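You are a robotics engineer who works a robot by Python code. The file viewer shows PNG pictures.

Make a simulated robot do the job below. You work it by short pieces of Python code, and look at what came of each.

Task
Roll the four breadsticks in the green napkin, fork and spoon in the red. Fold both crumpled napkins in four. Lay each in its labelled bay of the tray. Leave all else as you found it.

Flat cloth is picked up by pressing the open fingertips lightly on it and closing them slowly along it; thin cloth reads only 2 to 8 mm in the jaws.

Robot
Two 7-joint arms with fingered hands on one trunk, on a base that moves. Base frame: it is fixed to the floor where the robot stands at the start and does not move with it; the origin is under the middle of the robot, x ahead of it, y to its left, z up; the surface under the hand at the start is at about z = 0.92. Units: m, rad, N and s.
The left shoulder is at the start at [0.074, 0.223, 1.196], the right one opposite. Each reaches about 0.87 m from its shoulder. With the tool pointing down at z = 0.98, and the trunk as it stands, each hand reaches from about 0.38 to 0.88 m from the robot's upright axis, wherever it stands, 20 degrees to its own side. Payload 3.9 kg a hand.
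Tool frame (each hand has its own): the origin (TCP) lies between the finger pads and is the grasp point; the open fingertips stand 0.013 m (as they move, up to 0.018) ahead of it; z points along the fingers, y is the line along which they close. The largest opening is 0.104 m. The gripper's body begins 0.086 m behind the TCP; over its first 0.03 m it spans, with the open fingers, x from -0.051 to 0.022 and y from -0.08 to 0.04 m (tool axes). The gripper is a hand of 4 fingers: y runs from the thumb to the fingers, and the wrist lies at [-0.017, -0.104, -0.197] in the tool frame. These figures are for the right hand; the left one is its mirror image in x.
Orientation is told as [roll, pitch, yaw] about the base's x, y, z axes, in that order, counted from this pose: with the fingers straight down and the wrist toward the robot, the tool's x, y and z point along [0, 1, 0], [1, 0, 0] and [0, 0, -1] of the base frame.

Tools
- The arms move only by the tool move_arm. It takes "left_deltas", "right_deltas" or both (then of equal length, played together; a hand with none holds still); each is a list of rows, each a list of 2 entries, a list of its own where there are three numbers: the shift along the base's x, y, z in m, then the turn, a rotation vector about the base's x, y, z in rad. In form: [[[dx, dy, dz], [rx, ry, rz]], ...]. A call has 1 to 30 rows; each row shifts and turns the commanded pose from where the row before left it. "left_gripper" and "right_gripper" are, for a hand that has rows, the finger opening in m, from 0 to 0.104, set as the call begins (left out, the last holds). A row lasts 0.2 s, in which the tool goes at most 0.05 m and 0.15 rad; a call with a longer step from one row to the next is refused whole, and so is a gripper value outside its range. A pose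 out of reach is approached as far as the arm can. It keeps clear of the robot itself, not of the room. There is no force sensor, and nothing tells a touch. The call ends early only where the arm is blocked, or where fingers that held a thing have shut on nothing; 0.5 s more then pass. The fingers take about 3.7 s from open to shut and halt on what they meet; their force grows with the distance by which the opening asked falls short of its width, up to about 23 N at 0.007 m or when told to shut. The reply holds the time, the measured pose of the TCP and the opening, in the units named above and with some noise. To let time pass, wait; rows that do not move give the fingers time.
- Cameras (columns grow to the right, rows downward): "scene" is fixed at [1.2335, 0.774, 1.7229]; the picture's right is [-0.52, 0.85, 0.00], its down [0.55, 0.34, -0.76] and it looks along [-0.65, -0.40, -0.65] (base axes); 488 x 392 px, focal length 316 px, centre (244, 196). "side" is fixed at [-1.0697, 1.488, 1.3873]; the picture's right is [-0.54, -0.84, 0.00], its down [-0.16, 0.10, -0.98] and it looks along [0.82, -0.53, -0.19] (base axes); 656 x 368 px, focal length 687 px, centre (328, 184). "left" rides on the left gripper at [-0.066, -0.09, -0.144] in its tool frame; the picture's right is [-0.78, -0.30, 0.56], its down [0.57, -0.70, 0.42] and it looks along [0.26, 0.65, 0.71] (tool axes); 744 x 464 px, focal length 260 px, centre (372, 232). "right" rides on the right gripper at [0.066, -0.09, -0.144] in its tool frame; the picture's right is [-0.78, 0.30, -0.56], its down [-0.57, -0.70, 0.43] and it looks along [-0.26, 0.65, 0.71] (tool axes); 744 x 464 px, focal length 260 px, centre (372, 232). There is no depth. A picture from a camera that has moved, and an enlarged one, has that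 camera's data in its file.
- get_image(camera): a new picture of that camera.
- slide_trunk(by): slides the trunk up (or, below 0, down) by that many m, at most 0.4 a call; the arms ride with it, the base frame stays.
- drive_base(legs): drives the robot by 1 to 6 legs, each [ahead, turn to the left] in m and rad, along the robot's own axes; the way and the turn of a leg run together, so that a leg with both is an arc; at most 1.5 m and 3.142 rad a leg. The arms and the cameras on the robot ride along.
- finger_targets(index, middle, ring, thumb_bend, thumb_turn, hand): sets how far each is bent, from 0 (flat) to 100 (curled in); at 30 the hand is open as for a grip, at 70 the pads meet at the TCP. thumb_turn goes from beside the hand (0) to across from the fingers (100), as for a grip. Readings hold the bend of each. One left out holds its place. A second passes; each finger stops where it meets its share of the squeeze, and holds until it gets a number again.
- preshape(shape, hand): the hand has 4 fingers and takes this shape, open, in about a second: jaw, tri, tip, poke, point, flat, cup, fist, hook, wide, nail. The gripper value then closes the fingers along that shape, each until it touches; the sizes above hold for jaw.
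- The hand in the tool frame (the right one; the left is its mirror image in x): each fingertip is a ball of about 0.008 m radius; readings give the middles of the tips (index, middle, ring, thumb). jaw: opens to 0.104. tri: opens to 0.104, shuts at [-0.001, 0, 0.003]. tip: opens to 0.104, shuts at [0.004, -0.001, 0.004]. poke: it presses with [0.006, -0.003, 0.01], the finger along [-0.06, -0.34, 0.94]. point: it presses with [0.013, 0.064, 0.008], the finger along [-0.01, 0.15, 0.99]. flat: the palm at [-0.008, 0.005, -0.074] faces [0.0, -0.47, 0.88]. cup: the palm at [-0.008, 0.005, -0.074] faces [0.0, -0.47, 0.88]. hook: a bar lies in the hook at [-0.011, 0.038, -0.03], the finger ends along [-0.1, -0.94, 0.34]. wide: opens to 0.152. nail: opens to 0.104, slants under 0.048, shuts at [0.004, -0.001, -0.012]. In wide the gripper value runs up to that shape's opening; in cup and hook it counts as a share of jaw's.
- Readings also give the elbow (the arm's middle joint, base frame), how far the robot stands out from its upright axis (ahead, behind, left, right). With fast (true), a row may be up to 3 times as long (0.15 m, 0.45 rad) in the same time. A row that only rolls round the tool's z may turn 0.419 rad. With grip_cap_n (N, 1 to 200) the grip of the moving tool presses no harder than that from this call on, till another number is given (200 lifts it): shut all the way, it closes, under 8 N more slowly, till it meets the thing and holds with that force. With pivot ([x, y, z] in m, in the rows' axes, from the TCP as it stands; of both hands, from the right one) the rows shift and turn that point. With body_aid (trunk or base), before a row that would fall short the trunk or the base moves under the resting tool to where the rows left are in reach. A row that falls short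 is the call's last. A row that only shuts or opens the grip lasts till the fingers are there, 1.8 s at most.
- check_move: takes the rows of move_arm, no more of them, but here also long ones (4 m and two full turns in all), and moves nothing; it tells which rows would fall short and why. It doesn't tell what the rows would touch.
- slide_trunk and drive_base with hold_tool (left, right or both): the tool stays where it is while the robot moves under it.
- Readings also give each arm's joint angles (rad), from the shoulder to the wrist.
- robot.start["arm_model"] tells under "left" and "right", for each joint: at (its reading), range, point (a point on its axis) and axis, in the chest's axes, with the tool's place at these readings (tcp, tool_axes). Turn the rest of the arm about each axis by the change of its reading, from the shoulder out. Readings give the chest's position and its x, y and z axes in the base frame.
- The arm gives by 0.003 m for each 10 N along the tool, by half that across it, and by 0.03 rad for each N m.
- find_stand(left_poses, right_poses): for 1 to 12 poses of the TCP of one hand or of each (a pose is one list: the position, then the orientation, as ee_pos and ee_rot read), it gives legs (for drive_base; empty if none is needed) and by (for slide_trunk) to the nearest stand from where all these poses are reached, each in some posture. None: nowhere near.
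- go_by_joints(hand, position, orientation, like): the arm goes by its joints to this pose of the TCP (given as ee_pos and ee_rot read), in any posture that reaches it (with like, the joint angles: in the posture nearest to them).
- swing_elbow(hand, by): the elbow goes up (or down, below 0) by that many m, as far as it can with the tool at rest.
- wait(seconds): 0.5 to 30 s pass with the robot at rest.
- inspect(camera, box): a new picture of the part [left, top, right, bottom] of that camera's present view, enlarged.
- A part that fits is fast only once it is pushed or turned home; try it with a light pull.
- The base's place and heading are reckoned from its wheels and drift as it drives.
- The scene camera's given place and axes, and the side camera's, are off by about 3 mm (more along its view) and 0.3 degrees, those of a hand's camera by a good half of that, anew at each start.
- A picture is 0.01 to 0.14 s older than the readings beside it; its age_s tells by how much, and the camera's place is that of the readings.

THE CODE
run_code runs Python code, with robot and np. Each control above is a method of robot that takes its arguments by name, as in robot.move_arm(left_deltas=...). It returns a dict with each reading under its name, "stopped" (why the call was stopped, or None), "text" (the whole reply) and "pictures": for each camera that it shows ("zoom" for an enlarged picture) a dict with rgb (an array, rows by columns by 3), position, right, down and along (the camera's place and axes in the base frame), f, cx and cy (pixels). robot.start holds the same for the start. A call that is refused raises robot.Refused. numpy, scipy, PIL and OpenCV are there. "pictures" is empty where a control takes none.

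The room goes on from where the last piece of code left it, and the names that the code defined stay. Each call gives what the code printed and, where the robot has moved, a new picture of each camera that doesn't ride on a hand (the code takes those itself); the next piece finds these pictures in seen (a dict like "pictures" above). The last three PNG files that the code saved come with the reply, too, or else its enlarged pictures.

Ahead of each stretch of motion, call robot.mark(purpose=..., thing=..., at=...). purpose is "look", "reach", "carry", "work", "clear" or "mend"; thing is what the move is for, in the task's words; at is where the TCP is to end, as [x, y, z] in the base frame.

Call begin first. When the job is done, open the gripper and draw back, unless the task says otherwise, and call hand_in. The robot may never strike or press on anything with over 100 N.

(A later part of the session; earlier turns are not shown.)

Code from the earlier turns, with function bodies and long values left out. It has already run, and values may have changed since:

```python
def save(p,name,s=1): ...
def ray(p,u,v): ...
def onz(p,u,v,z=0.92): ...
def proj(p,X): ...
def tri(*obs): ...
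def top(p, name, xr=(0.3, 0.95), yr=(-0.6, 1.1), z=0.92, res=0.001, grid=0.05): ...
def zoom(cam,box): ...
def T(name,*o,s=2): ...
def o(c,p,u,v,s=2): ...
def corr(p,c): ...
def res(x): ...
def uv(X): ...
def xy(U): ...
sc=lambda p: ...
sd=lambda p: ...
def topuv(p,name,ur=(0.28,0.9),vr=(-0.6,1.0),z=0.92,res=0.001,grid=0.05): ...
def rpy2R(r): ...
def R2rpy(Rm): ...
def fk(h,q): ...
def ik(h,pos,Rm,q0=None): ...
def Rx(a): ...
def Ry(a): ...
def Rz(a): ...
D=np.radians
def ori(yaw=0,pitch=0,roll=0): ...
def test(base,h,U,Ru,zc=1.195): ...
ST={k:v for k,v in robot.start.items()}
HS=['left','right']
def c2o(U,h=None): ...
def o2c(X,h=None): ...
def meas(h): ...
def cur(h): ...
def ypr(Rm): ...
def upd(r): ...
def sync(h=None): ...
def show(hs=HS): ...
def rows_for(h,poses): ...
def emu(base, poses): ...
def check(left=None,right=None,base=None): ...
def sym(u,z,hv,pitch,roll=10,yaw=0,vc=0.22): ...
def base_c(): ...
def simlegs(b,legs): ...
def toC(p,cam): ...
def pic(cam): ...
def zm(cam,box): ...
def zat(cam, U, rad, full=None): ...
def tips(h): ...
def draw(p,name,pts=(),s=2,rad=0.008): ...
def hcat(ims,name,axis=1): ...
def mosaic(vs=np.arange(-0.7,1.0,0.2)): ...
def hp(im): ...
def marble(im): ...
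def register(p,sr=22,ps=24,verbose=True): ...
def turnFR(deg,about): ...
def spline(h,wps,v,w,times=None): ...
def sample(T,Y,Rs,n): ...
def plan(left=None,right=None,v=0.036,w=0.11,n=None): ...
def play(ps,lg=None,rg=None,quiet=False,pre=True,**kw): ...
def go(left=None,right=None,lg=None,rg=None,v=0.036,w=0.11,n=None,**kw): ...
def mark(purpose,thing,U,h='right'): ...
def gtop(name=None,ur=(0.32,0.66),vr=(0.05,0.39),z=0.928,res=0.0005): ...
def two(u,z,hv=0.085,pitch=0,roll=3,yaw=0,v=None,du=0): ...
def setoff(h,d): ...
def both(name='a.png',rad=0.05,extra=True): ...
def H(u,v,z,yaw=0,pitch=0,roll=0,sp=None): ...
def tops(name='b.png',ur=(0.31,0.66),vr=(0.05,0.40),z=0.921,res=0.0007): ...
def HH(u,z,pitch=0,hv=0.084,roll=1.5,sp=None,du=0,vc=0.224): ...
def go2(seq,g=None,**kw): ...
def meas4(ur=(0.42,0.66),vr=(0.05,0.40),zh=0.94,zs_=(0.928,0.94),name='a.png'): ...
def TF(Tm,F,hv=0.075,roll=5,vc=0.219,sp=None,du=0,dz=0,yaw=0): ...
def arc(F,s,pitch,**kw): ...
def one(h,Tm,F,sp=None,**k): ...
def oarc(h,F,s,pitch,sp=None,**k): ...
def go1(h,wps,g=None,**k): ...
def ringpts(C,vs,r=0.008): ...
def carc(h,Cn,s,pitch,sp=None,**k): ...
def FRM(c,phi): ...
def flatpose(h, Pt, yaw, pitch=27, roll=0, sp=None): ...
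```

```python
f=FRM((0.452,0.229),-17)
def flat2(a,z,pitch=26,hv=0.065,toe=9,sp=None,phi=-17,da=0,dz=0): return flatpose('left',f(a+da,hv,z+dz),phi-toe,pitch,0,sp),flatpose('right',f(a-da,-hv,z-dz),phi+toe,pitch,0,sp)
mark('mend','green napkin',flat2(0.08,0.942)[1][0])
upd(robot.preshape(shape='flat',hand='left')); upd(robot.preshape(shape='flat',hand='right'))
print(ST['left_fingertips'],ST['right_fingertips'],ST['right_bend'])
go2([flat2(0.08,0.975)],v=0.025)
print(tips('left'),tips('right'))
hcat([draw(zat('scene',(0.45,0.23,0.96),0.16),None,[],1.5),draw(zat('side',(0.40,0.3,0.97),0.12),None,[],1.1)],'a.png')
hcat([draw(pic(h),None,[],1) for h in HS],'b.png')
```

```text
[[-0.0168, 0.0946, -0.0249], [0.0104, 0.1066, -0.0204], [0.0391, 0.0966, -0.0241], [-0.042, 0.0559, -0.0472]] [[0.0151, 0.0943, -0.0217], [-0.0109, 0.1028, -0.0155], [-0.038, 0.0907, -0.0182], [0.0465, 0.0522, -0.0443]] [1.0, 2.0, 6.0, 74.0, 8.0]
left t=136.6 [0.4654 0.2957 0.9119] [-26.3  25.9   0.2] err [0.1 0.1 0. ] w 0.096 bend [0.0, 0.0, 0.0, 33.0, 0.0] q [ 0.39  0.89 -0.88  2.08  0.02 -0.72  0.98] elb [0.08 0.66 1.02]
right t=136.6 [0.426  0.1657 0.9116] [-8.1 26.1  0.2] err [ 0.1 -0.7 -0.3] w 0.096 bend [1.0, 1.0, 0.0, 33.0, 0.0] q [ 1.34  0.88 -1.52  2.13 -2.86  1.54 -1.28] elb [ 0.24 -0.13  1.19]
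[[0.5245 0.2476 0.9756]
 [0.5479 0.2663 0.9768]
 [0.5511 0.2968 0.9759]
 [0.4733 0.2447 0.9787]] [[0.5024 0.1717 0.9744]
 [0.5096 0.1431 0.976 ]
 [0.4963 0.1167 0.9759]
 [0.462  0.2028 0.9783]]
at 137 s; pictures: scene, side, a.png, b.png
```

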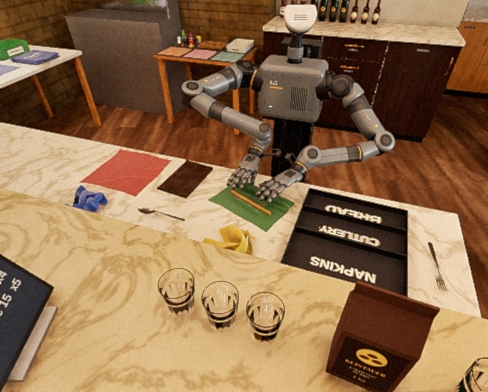

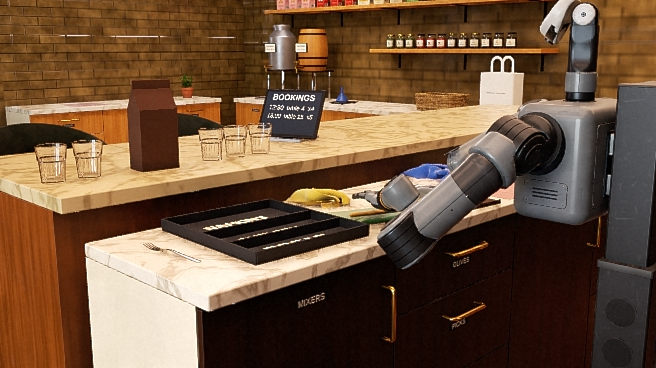

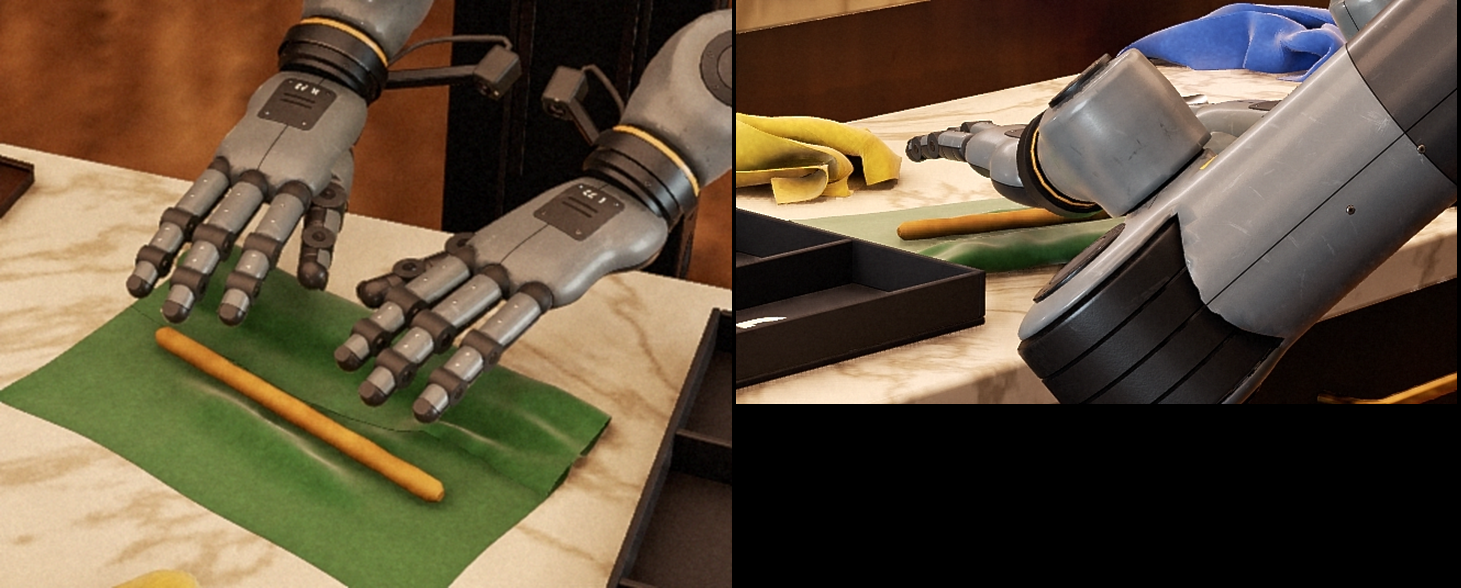

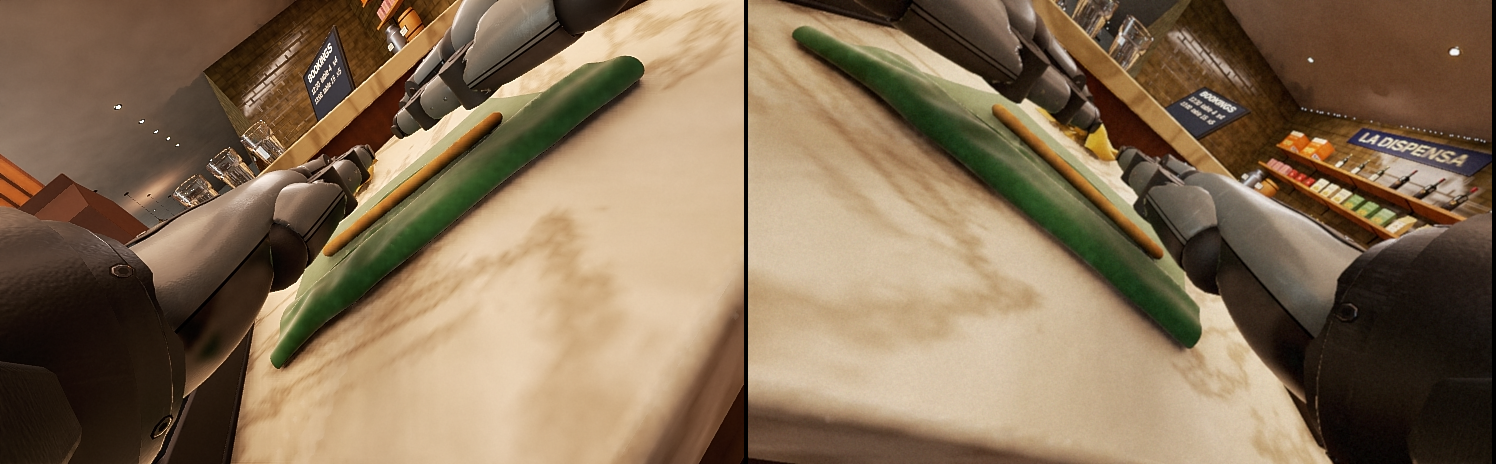

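```python
mark('mend','green napkin',flat2(0.0,0.939)[1][0])
go2([flat2(0.078,0.9385)],v=0.008)
go2([flat2(0.02,0.9385)],v=0.008)
print(tips('left'),tips('right'))
def flatlook(c=(0.45,0.23,0.93)):
    hcat([hcat([draw(zat('scene',c,0.13),None,[],1.5),draw(zat('side',c,0.08),None,[],1.1)],None),hcat([draw(pic(h),None,[],1) for h in HS],None)],'a.png',0)
flatlook()
```

```text
left t=138.1 [0.4626 0.2965 0.8753] [-26.3  25.9   0.2] err [-0.8  0.3 -0.1] w 0.096 bend [0.0, 0.0, 0.0, 33.0, 0.0] q [ 0.33  0.84 -0.89  2.   -0.08 -0.64  0.99] elb [0.07 0.65 1.01]
right t=138.1 [0.4237 0.1671 0.8756] [-8.1 26.1  0.1] err [-0.2  0.2  0.2] w 0.096 bend [1.0, 1.0, 0.0, 33.0, 0.0] q [ 1.43  0.79 -1.72  2.06 -2.87  1.51 -1.12] elb [ 0.25 -0.1   1.21]
left t=140.3 [0.4076 0.3135 0.8754] [-25.9  25.9   0.1] err [-0.4  0.3  0. ] w 0.096 bend [0.0, 0.0, 0.0, 33.0, 0.0] q [ 0.15  0.92 -0.84  2.16 -0.18 -0.66  1.03] elb [0.02 0.67 1.01]
right t=140.3 [0.3682 0.1841 0.8754] [-8.1 26.   0.1] err [-0.2  0.2  0. ] w 0.096 bend [0.0, 0.0, 0.0, 70.0, 0.0] q [ 1.63  0.62 -1.9   2.13 -2.72  1.63 -0.86] elb [ 0.27 -0.04  1.24]
[[0.467  0.2659 0.9391]
 [0.4904 0.2848 0.9403]
 [0.4934 0.3152 0.9393]
 [0.4159 0.2627 0.9422]] [[0.4453 0.1905 0.9392]
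 [0.4527 0.162  0.939 ]
 [0.4386 0.1351 0.9396]
 [0.4032 0.2208 0.9426]]
at 140 s; pictures: scene, side, a.png
```

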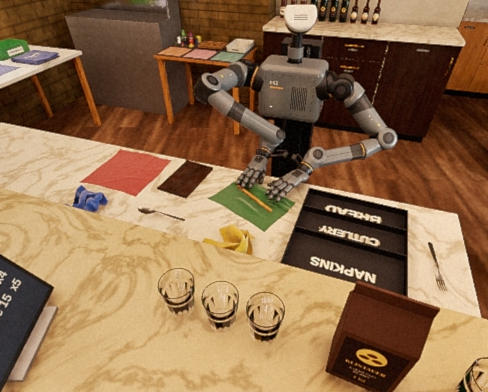

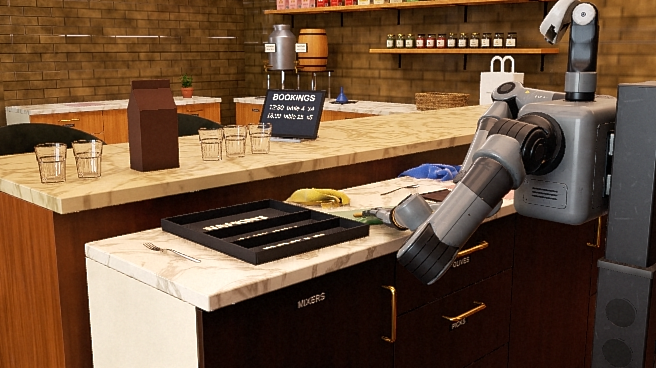

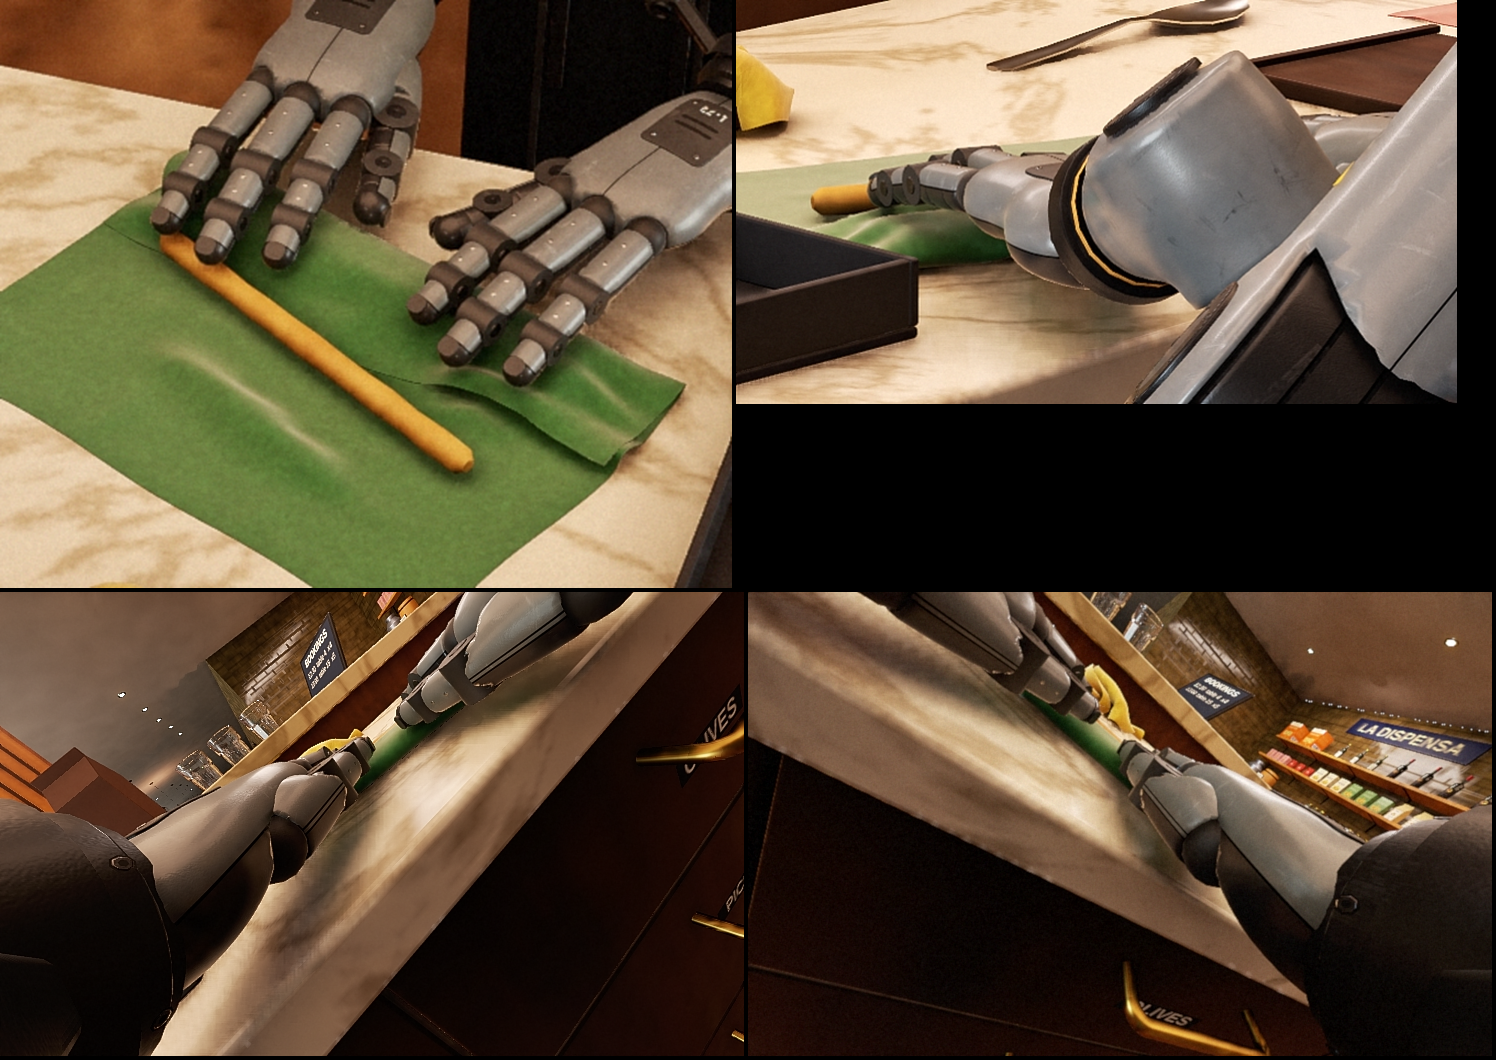

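```python
zs=zat('scene',(0.48,0.22,0.92),0.16)
hcat([top(zs,None,(0.34,0.66),(0.05,0.40),z,0.0005,0.02) for z in (0.928,0.94)],'a.png')
hcat([draw(zat('side',(0.47,0.3,0.94),0.03),None,tips('left'),1.1),draw(zat('scene',(0.46,0.23,0.94),0.08),None,list(tips('left'))+list(tips('right')),1.5)],'b.png')
```

```text
at 140 s; pictures: a.png, b.png
```

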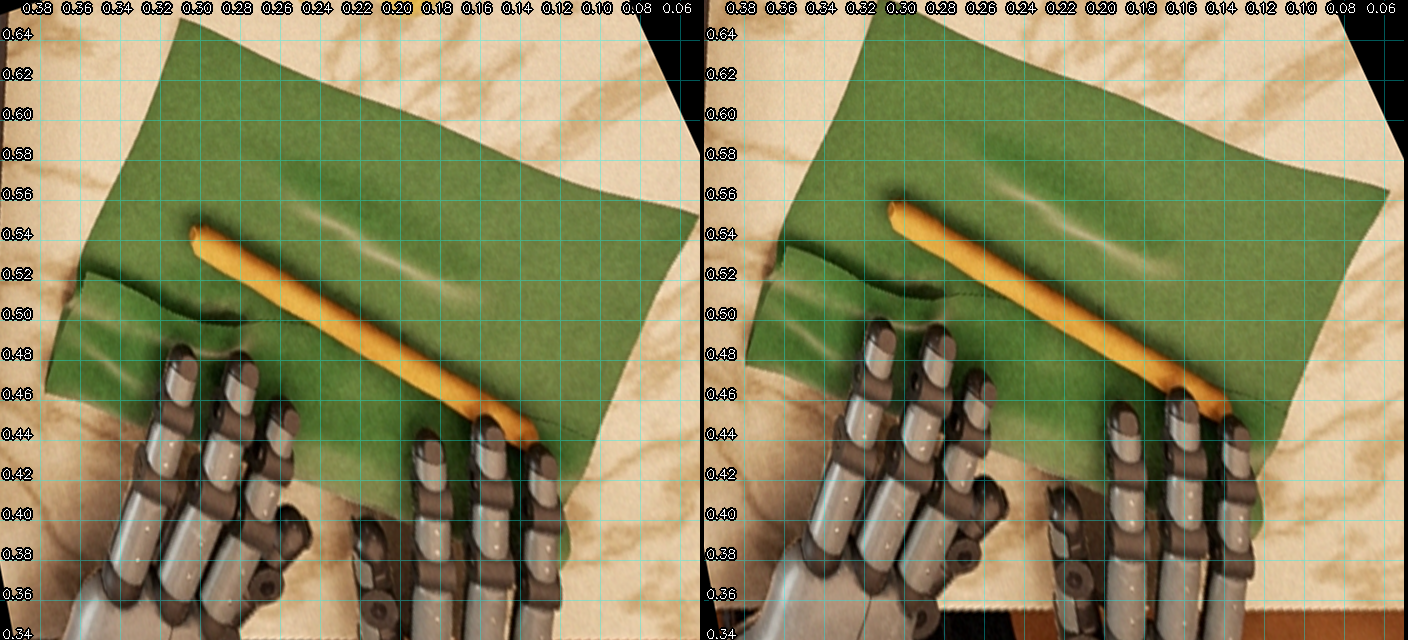

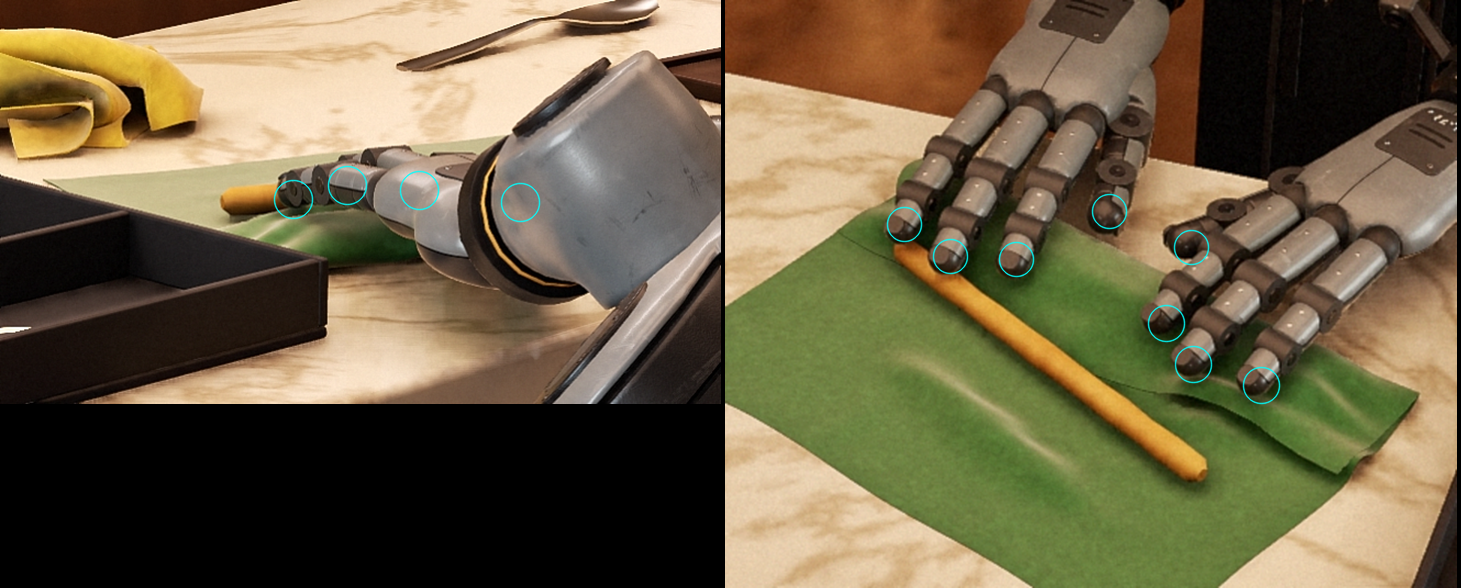

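```python
setoff('left',[0,0,0.002])
go2([flat2(0.012,0.9385,27.5,da=0.002),flat2(0.010,0.9355,27.5,da=0.002)],v=0.004)
print(tips('left'),tips('right'))
go2([flat2(-0.032,0.9355,27.5,da=0.004)],v=0.007)
print(tips('left'),tips('right'))
zs=zat('scene',(0.48,0.22,0.92),0.16)
hcat([top(zs,None,(0.32,0.66),(0.05,0.40),0.928,0.0005,0.02),draw(zat('scene',(0.45,0.23,0.93),0.11),None,[],1.5)],'a.png')
```

```text
left t=141.6 [0.4009 0.315  0.8704] [-25.9  27.6  -0.2] err [-1.   0.2  0.2] w 0.0 bend [0.0, 0.0, 0.0, 33.0, 0.0] q [ 0.09  0.9  -0.82  2.15 -0.26 -0.6   1.05] elb [0.01 0.67 1.  ]
right t=141.6 [0.3589 0.1876 0.8721] [-7.7 28.1 -0.3] err [0.3 0.4 1.9] w 0.096 bend [0.0, 0.0, 0.0, 70.0, 0.0] q [ 1.72  0.5  -1.99  2.12 -2.67  1.66 -0.74] elb [ 0.27 -0.01  1.26]
[[0.4594 0.2676 0.9373]
 [0.4819 0.2873 0.9379]
 [0.485  0.3177 0.9364]
 [0.4074 0.2653 0.9382]] [[0.4336 0.1952 0.9384]
 [0.4422 0.1653 0.9399]
 [0.4272 0.1396 0.9393]
 [0.3914 0.2252 0.9401]]
left t=143.8 [0.3628 0.3267 0.8707] [-25.9  27.6  -0.3] err [-0.8  0.3  0.5] w 0.0 bend [0.0, 1.0, 0.0, 33.0, 0.0] q [-0.05  0.96 -0.78  2.24 -0.35 -0.58  1.09] elb [-0.03  0.68  1.01]
right t=143.8 [0.317  0.1999 0.873 ] [-8.  28.5 -0.2] err [ 0.5 -0.1  2.8] w 0.096 bend [1.0, 0.0, 0.0, 70.0, 0.0] q [ 1.85  0.31 -2.04  2.14 -2.5   1.71 -0.54] elb [0.27 0.06 1.27]
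[[0.4213 0.2794 0.9376]
 [0.4434 0.2999 0.9361]
 [0.447  0.3294 0.9367]
 [0.3693 0.2771 0.9386]] [[0.3912 0.2057 0.9393]
 [0.3978 0.1776 0.939 ]
 [0.3846 0.1516 0.9407]
 [0.3492 0.2374 0.9412]]
at 144 s; pictures: scene, side, a.png
```

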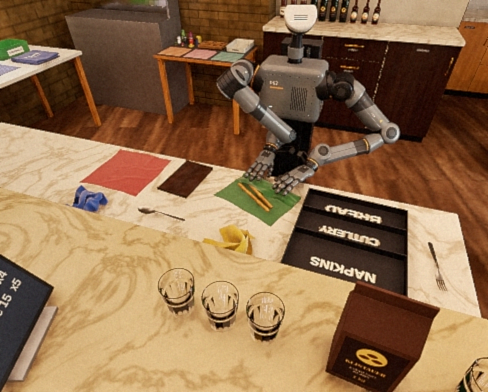

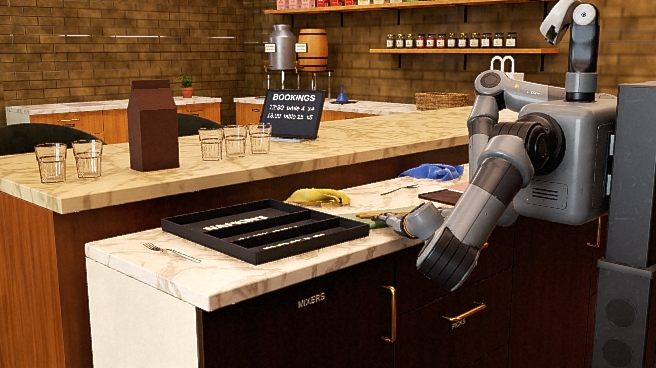

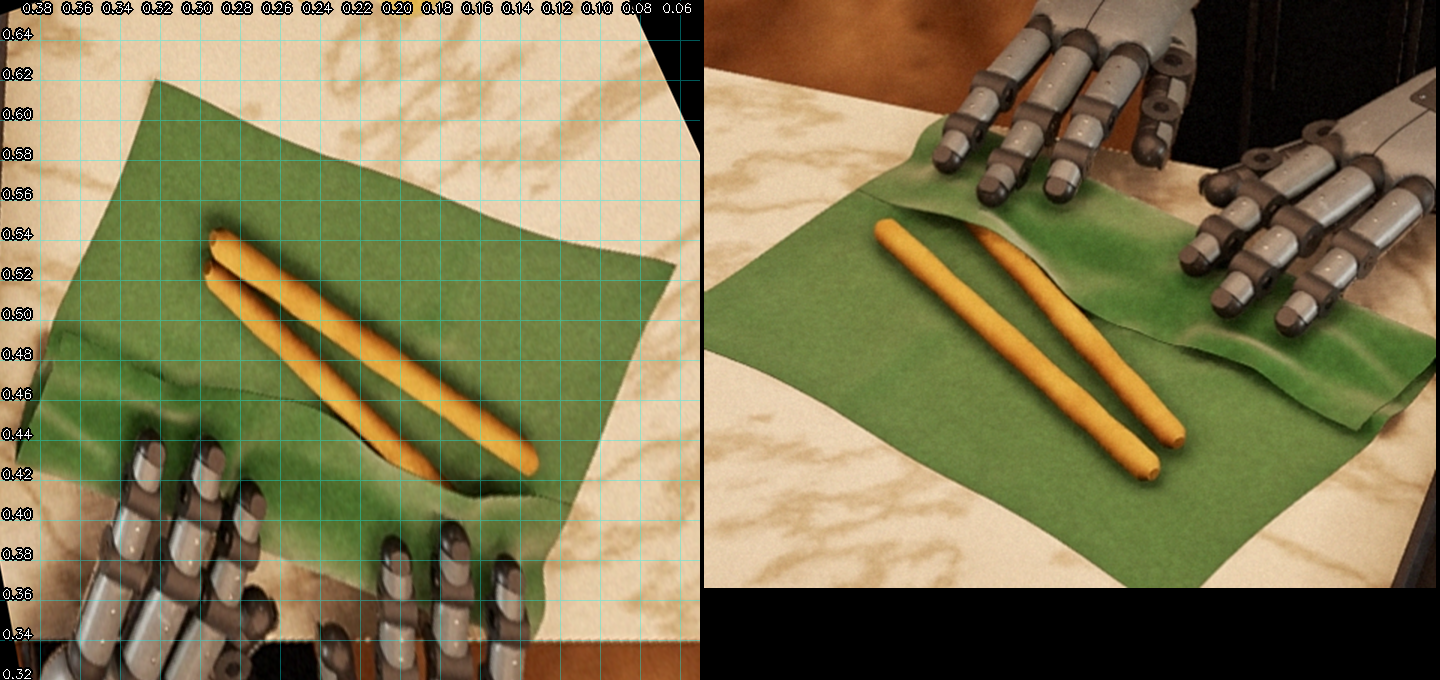

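```python
mark('mend','green napkin',[0.50,0.075,0.975])
a=flat2(-0.03,0.965,26,da=0.004)
go([a[0]+(0.012,),H(0.44,0.33,0.945,-20,15,0),H(0.545,0.315,0.99,-15,0,-3)],[a[1]+(0.012,),H(0.39,0.15,0.945,-12,15,0),H(0.475,0.085,0.99,-15,0,3)],v=0.03)
upd(robot.preshape(shape='jaw',hand='left')); upd(robot.preshape(shape='jaw',hand='right')); show()
meas4(ur=(0.32,0.64),zh=0.928,zs_=(0.921,0.928))
```

```text
left t=146.6 [0.5441 0.3147 0.99  ] [-14.8  -0.1  -3.3] err [-0.9 -0.3 -0. ] w 0.0 bend [0.0, 1.0, 0.0, 33.0, 0.0] q [ 0.93  0.8  -0.83  1.78  0.83 -1.26  0.79] elb [0.2  0.61 1.1 ]
right t=146.6 [0.4751 0.0846 0.99  ] [-14.8  -0.    3.2] err [ 0.1 -0.4 -0. ] w 0.096 bend [0.0, 0.0, 0.0, 70.0, 0.0] q [ 2.05  1.1  -2.09  1.82 -1.81  0.88 -1.62] elb [ 0.19 -0.14  1.36]
left t=148.4 [0.5447 0.3153 0.9897] [-14.8   0.1  -3. ] err [-0.3  0.3 -0.3] w 0.0965 bend [30.0, 30.0, 30.0, 36.0, 98.0] q [ 0.93  0.8  -0.83  1.78  0.82 -1.26  0.79] elb [0.2  0.61 1.1 ]
right t=148.4 [0.4749 0.085  0.9901] [-14.8   0.1   3. ] err [-0.1 -0.   0.1] w 0.0982 bend [30.0, 29.0, 28.0, 33.0, 92.0] q [ 2.05  1.1  -2.09  1.82 -1.81  0.88 -1.62] elb [ 0.19 -0.14  1.36]
at 149 s; pictures: scene, side, a.png
```

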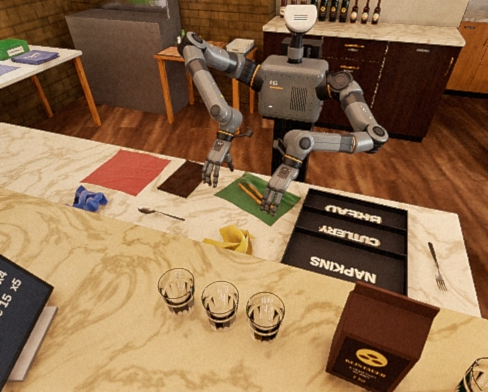

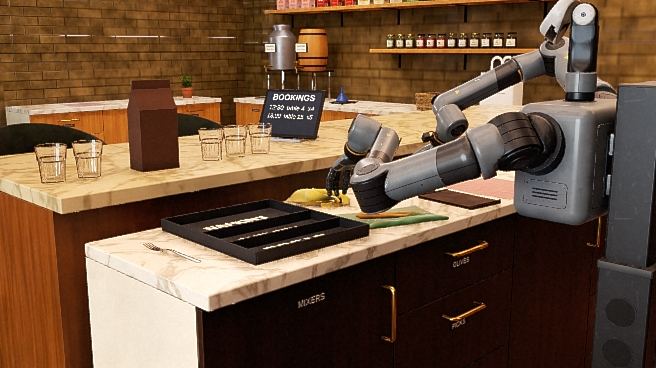

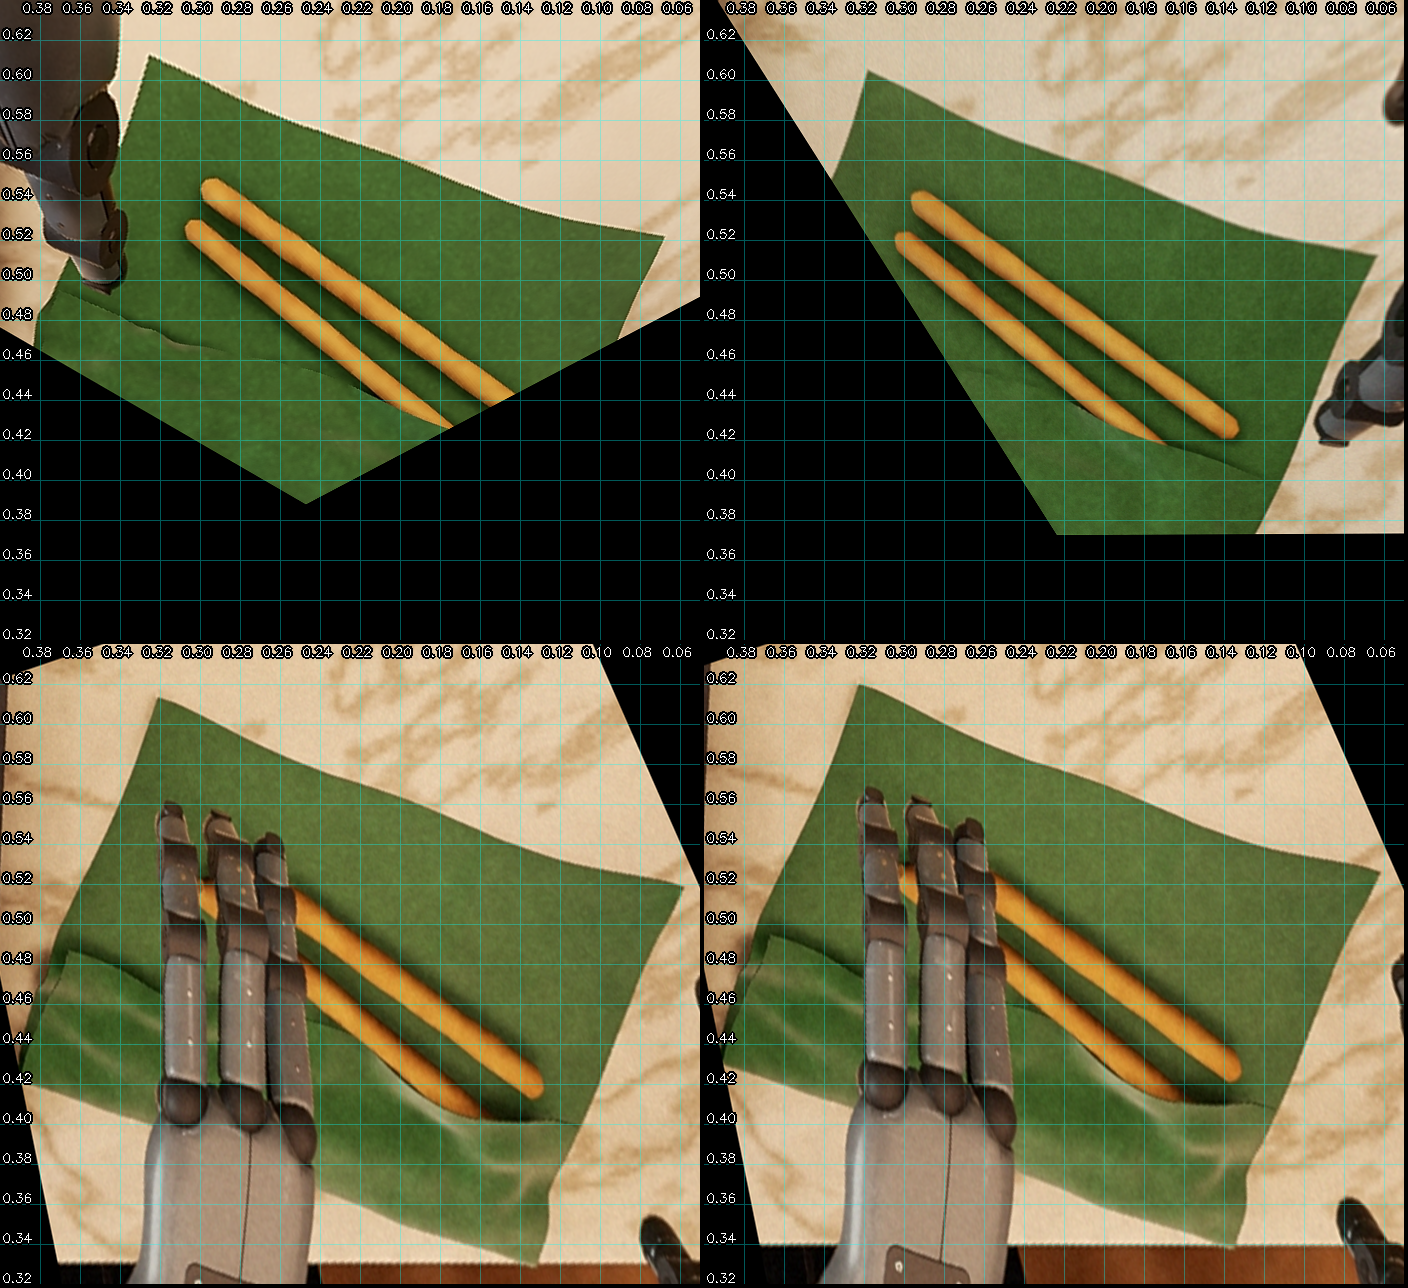

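```python
setoff('left',[0,0,-0.002])
def fing(h,Pt,yaw,pitch=-5,g=0.03,roll=1.5,sp=None):
    # pose that puts the middle fingertip's centre at Pt (jaw shape)
    sg=1 if h=='right' else -1
    Ru=ori(yaw,pitch,sg*roll); return (np.array(Pt)-Ru@np.array([-0.011*sg,g/2+0.008,0.0038]),Ru)+((sp,) if sp else ())
upd(robot.swing_elbow(hand='right',by=-0.2)); show(['right'])
go([fing('left',(0.596,0.311,0.955),-19),fing('left',(0.596,0.311,0.9278),-19,sp=0.008)],[fing('right',(0.506,0.080,0.955),-15),fing('right',(0.506,0.080,0.9278),-15,sp=0.008)],lg=0.03,rg=0.03,n=10)
print(tips('left'),tips('right'))
```

```text
right t=152.8 [0.4752 0.0851 0.9903] [-15.1   0.1   3. ] err [0.2 0.1 0.3] w 0.0975 bend [30.0, 30.0, 30.0, 15.0, 98.0] q [ 1.03  1.08 -0.85  1.86 -2.25  1.44 -1.94] elb [ 0.18 -0.2   1.17]
left t=155.3 [0.5708 0.3079 0.9379] [-19.1  -4.5  -1.3] err [-0.3 -0.2  4. ] w 0.0295 bend [60.0, 59.0, 58.0, 58.0, 100.0] q [ 0.98  0.68 -0.91  1.54  0.87 -1.19  0.62] elb [0.22 0.58 1.1 ]
right t=155.3 [0.4861 0.0963 0.9351] [-15.1  -5.    1.7] err [-0.9 -0.1  1.2] w 0.0306 bend [59.0, 59.0, 58.0, 58.0, 100.0] q [ 1.02  0.97 -0.92  1.7  -2.27  1.4  -1.97] elb [ 0.2  -0.18  1.15]
[[0.587  0.2928 0.9331]
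 [0.5957 0.3119 0.9323]
 [0.6033 0.3296 0.9345]
 [0.548  0.3157 0.9372]] [[0.5087 0.0995 0.9298]
 [0.5052 0.0799 0.9287]
 [0.5007 0.0601 0.9322]
 [0.4634 0.1036 0.9344]]
at 155 s; pictures: scene, side
```

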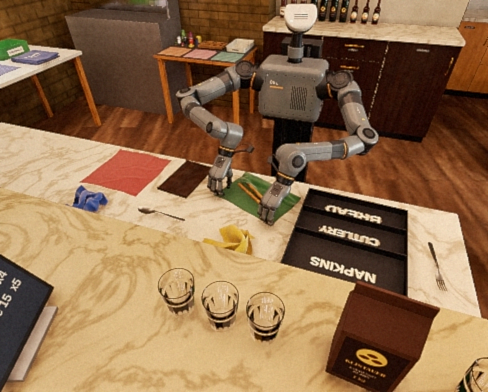

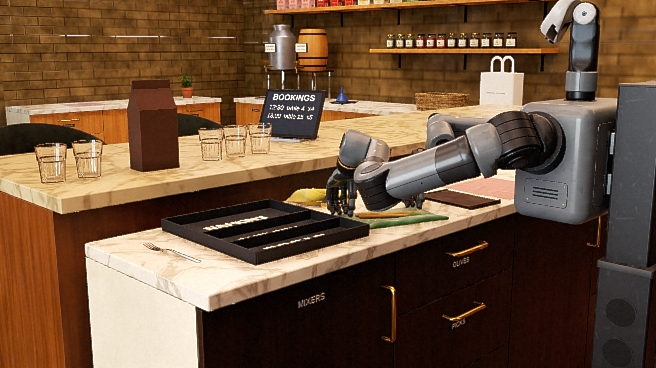

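```python
setoff('left',[0,0,-0.0025])
mark('mend','green napkin',[0.60,0.112,0.934])
go([fing('left',(0.597,0.312,0.9278),-19),fing('left',(0.610,0.330,0.9278),-10),fing('left',(0.622,0.345,0.9278),0)],[fing('right',(0.509,0.080,0.9275),-15),fing('right',(0.566,0.088,0.9275),-8),fing('right',(0.622,0.103,0.9275),0)],v=0.012)
top(zat('scene',(0.52,0.22,0.92),0.16),'a.png',(0.36,0.68),(0.05,0.40),0.926,0.0005,0.02)
```

```text
left t=157.8 [0.5979 0.3338 0.9365] [-0.  -4.8 -1.4] err [-1.6 -0.3  2.6] w 0.03 bend [59.0, 58.0, 58.0, 58.0, 100.0] q [ 1.01  0.63 -0.91  1.43  0.74 -1.28  0.9 ] elb [0.23 0.56 1.1 ]
right t=157.8 [0.5984 0.1143 0.9356] [-0.3 -4.7  1.5] err [-1.   0.4  2. ] w 0.0306 bend [58.0, 59.0, 58.0, 58.0, 100.0] q [ 1.16  0.73 -0.94  1.14 -2.15  1.15 -2.51] elb [ 0.24 -0.11  1.15]
at 158 s; pictures: scene, side, a.png
```

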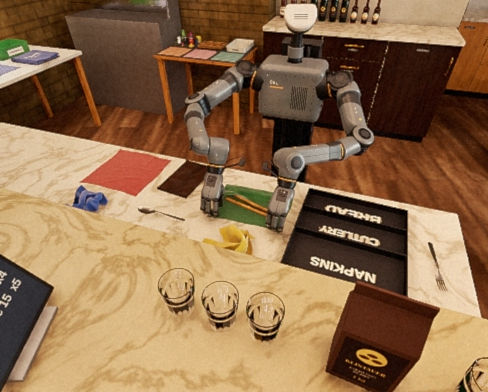

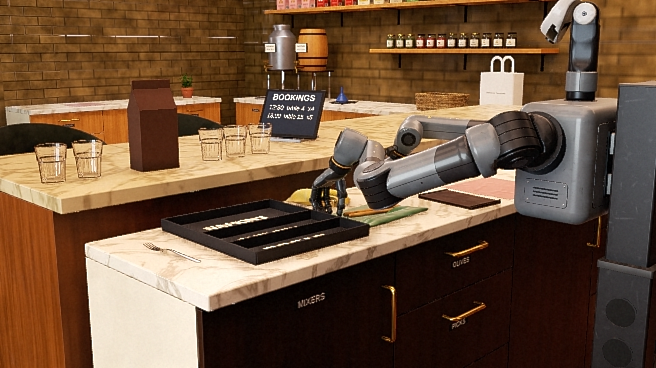

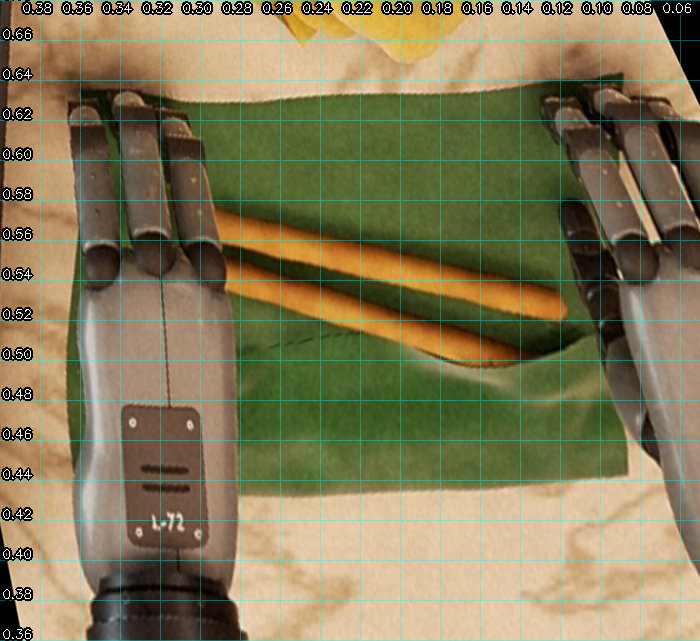

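```python
mark('mend','breadsticks',[0.56,0.16,0.945])
go([fing('left',(0.622,0.342,0.945),0,-7,0.04,sp=0.01),fing('left',(0.606,0.293,0.945),0,-14,0.05,7)],[fing('right',(0.622,0.106,0.945),0,-7,0.04,sp=0.01),fing('right',(0.575,0.148,0.945),0,-14,0.05,7)],lg=0.05,rg=0.05,v=0.02)
meas4(ur=(0.40,0.66),zh=0.928,zs_=(0.921,0.928)); both('b.png',extra=False)
```

```text
left t=159.5 [0.5748 0.2822 0.9576] [  0.1 -13.9  -7. ] err [-0.4 -0.4 -0.3] w 0.0505 bend [50.0, 51.0, 51.0, 50.0, 100.0] q [ 1.09  0.56 -0.87  1.39  0.91 -1.41  0.94] elb [0.24 0.54 1.11]
right t=159.5 [0.5437 0.1585 0.9574] [ -0.  -14.    6.8] err [-0.6  0.1 -0.5] w 0.0503 bend [51.0, 51.0, 51.0, 50.0, 100.0] q [ 1.15  0.72 -0.88  1.25 -2.04  1.33 -2.42] elb [ 0.24 -0.11  1.15]
at 159 s; pictures: scene, side, a.png, b.png
```

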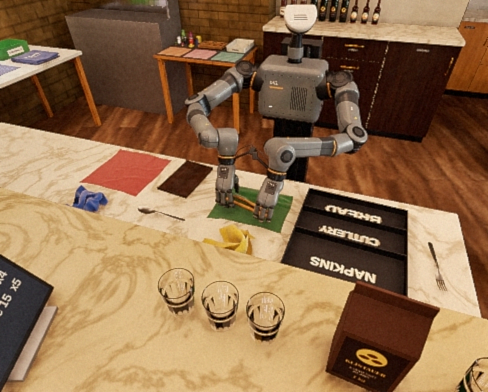

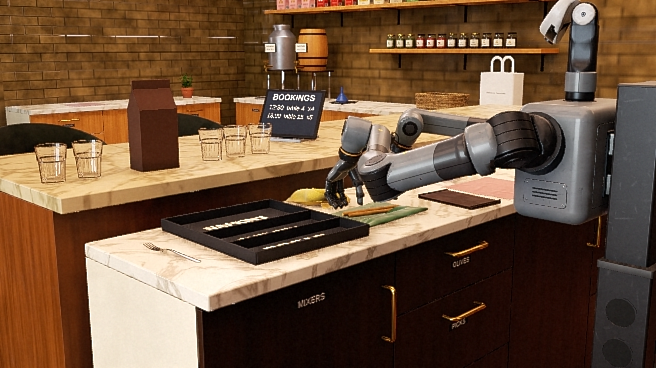

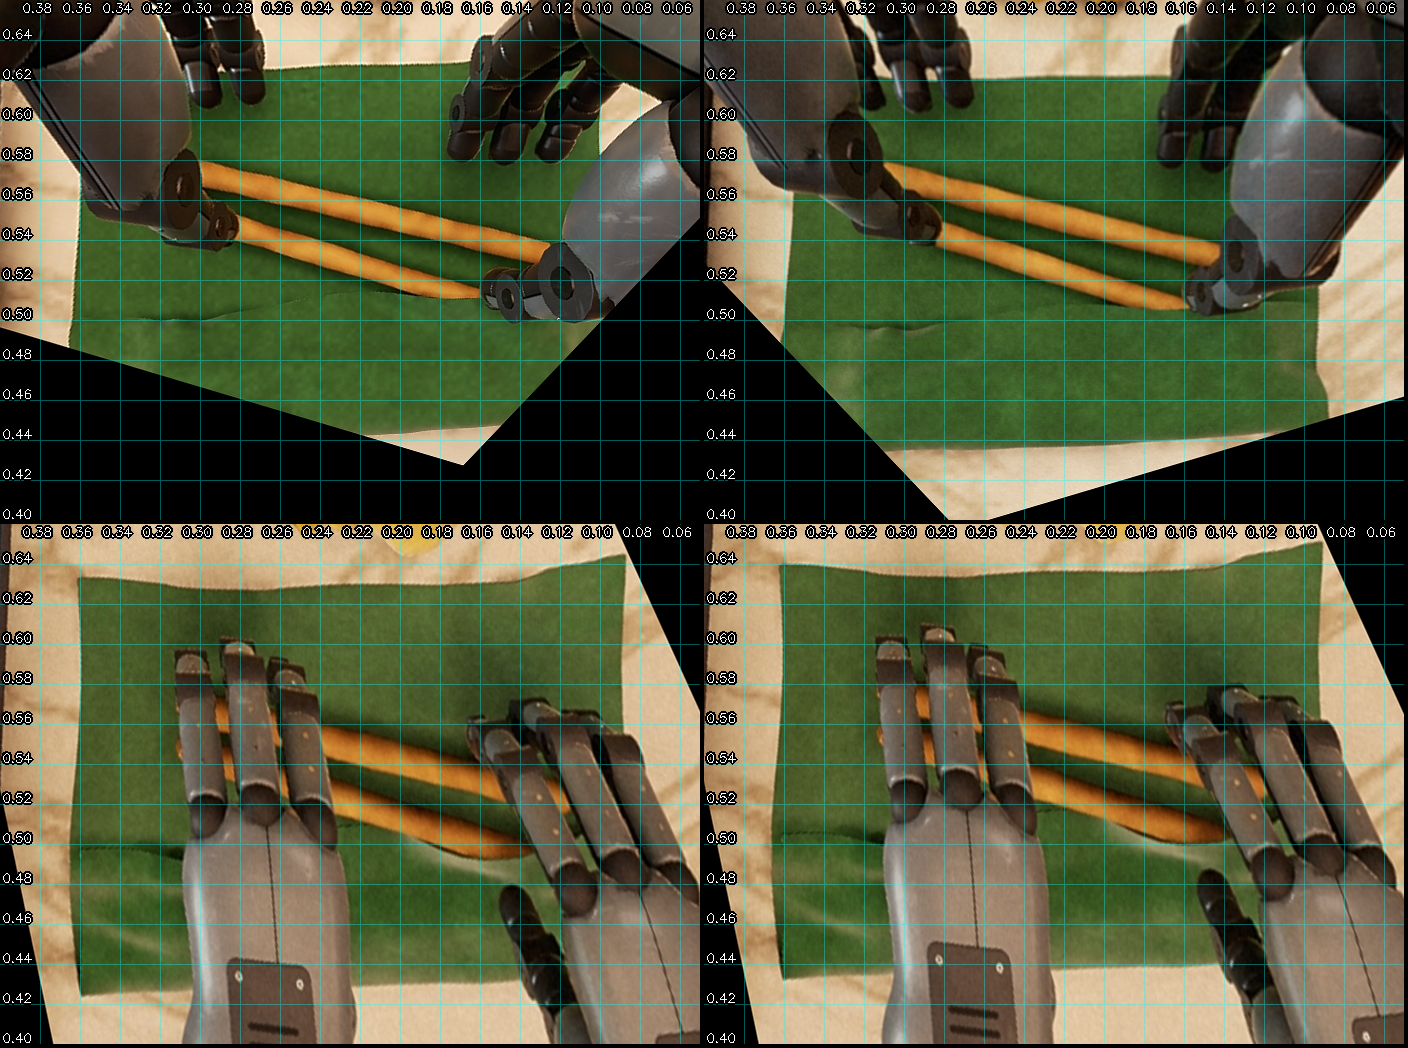

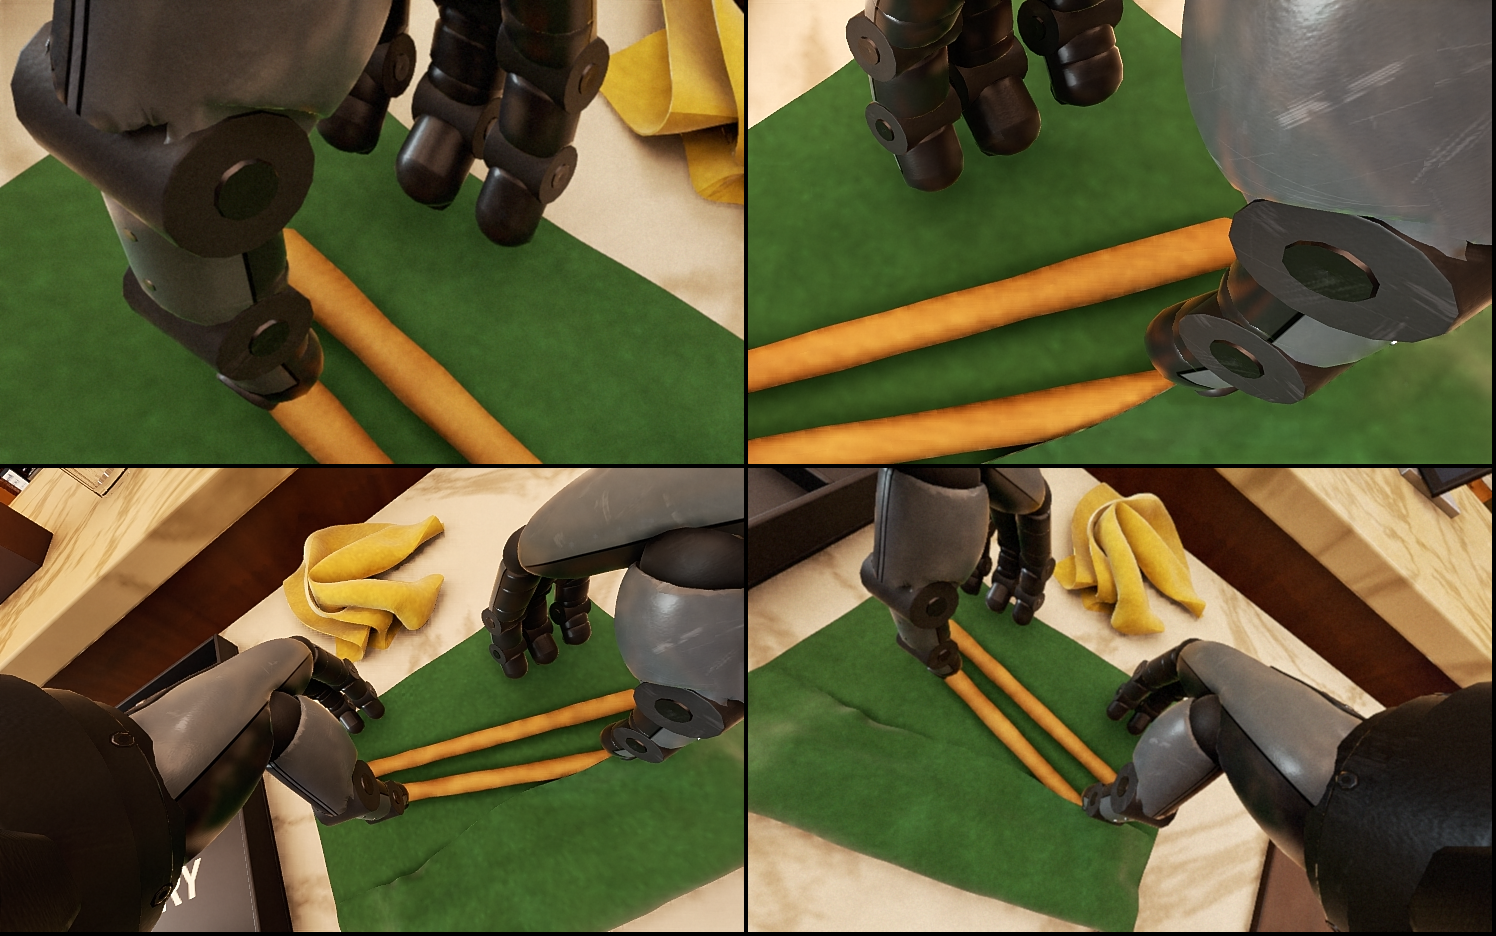

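```python
mark('mend','breadsticks',[0.488,0.16,0.946])
F=lambda h,u,z=0.933,sp=None: fing(h,(u,0.293 if h=='left' else 0.148,z),0,-14,0.05,7,sp)
go([F('left',0.598,0.934),F('left',0.575),F('left',0.545),F('left',0.519)],[F('right',0.562,0.934),F('right',0.537),F('right',0.521),F('right',0.519)],v=0.009)
meas4(ur=(0.40,0.66),zh=0.928,zs_=(0.921,0.928)); both('b.png',extra=False)
```

```text
left t=162.2 [0.4879 0.2828 0.9459] [ -0.2 -14.1  -7.3] err [-0.3  0.3 -0. ] w 0.0505 bend [50.0, 51.0, 51.0, 50.0, 100.0] q [ 0.9   0.7  -0.86  1.81  0.85 -1.5   1.13] elb [0.21 0.59 1.08]
right t=162.2 [0.4888 0.1585 0.9452] [  0.2 -13.8   7.2] err [ 0.6  0.1 -0.7] w 0.0503 bend [51.0, 51.0, 51.0, 50.0, 100.0] q [ 1.06  0.84 -0.89  1.51 -2.05  1.34 -2.28] elb [ 0.22 -0.14  1.14]
at 162 s; pictures: scene, side, a.png, b.png
```

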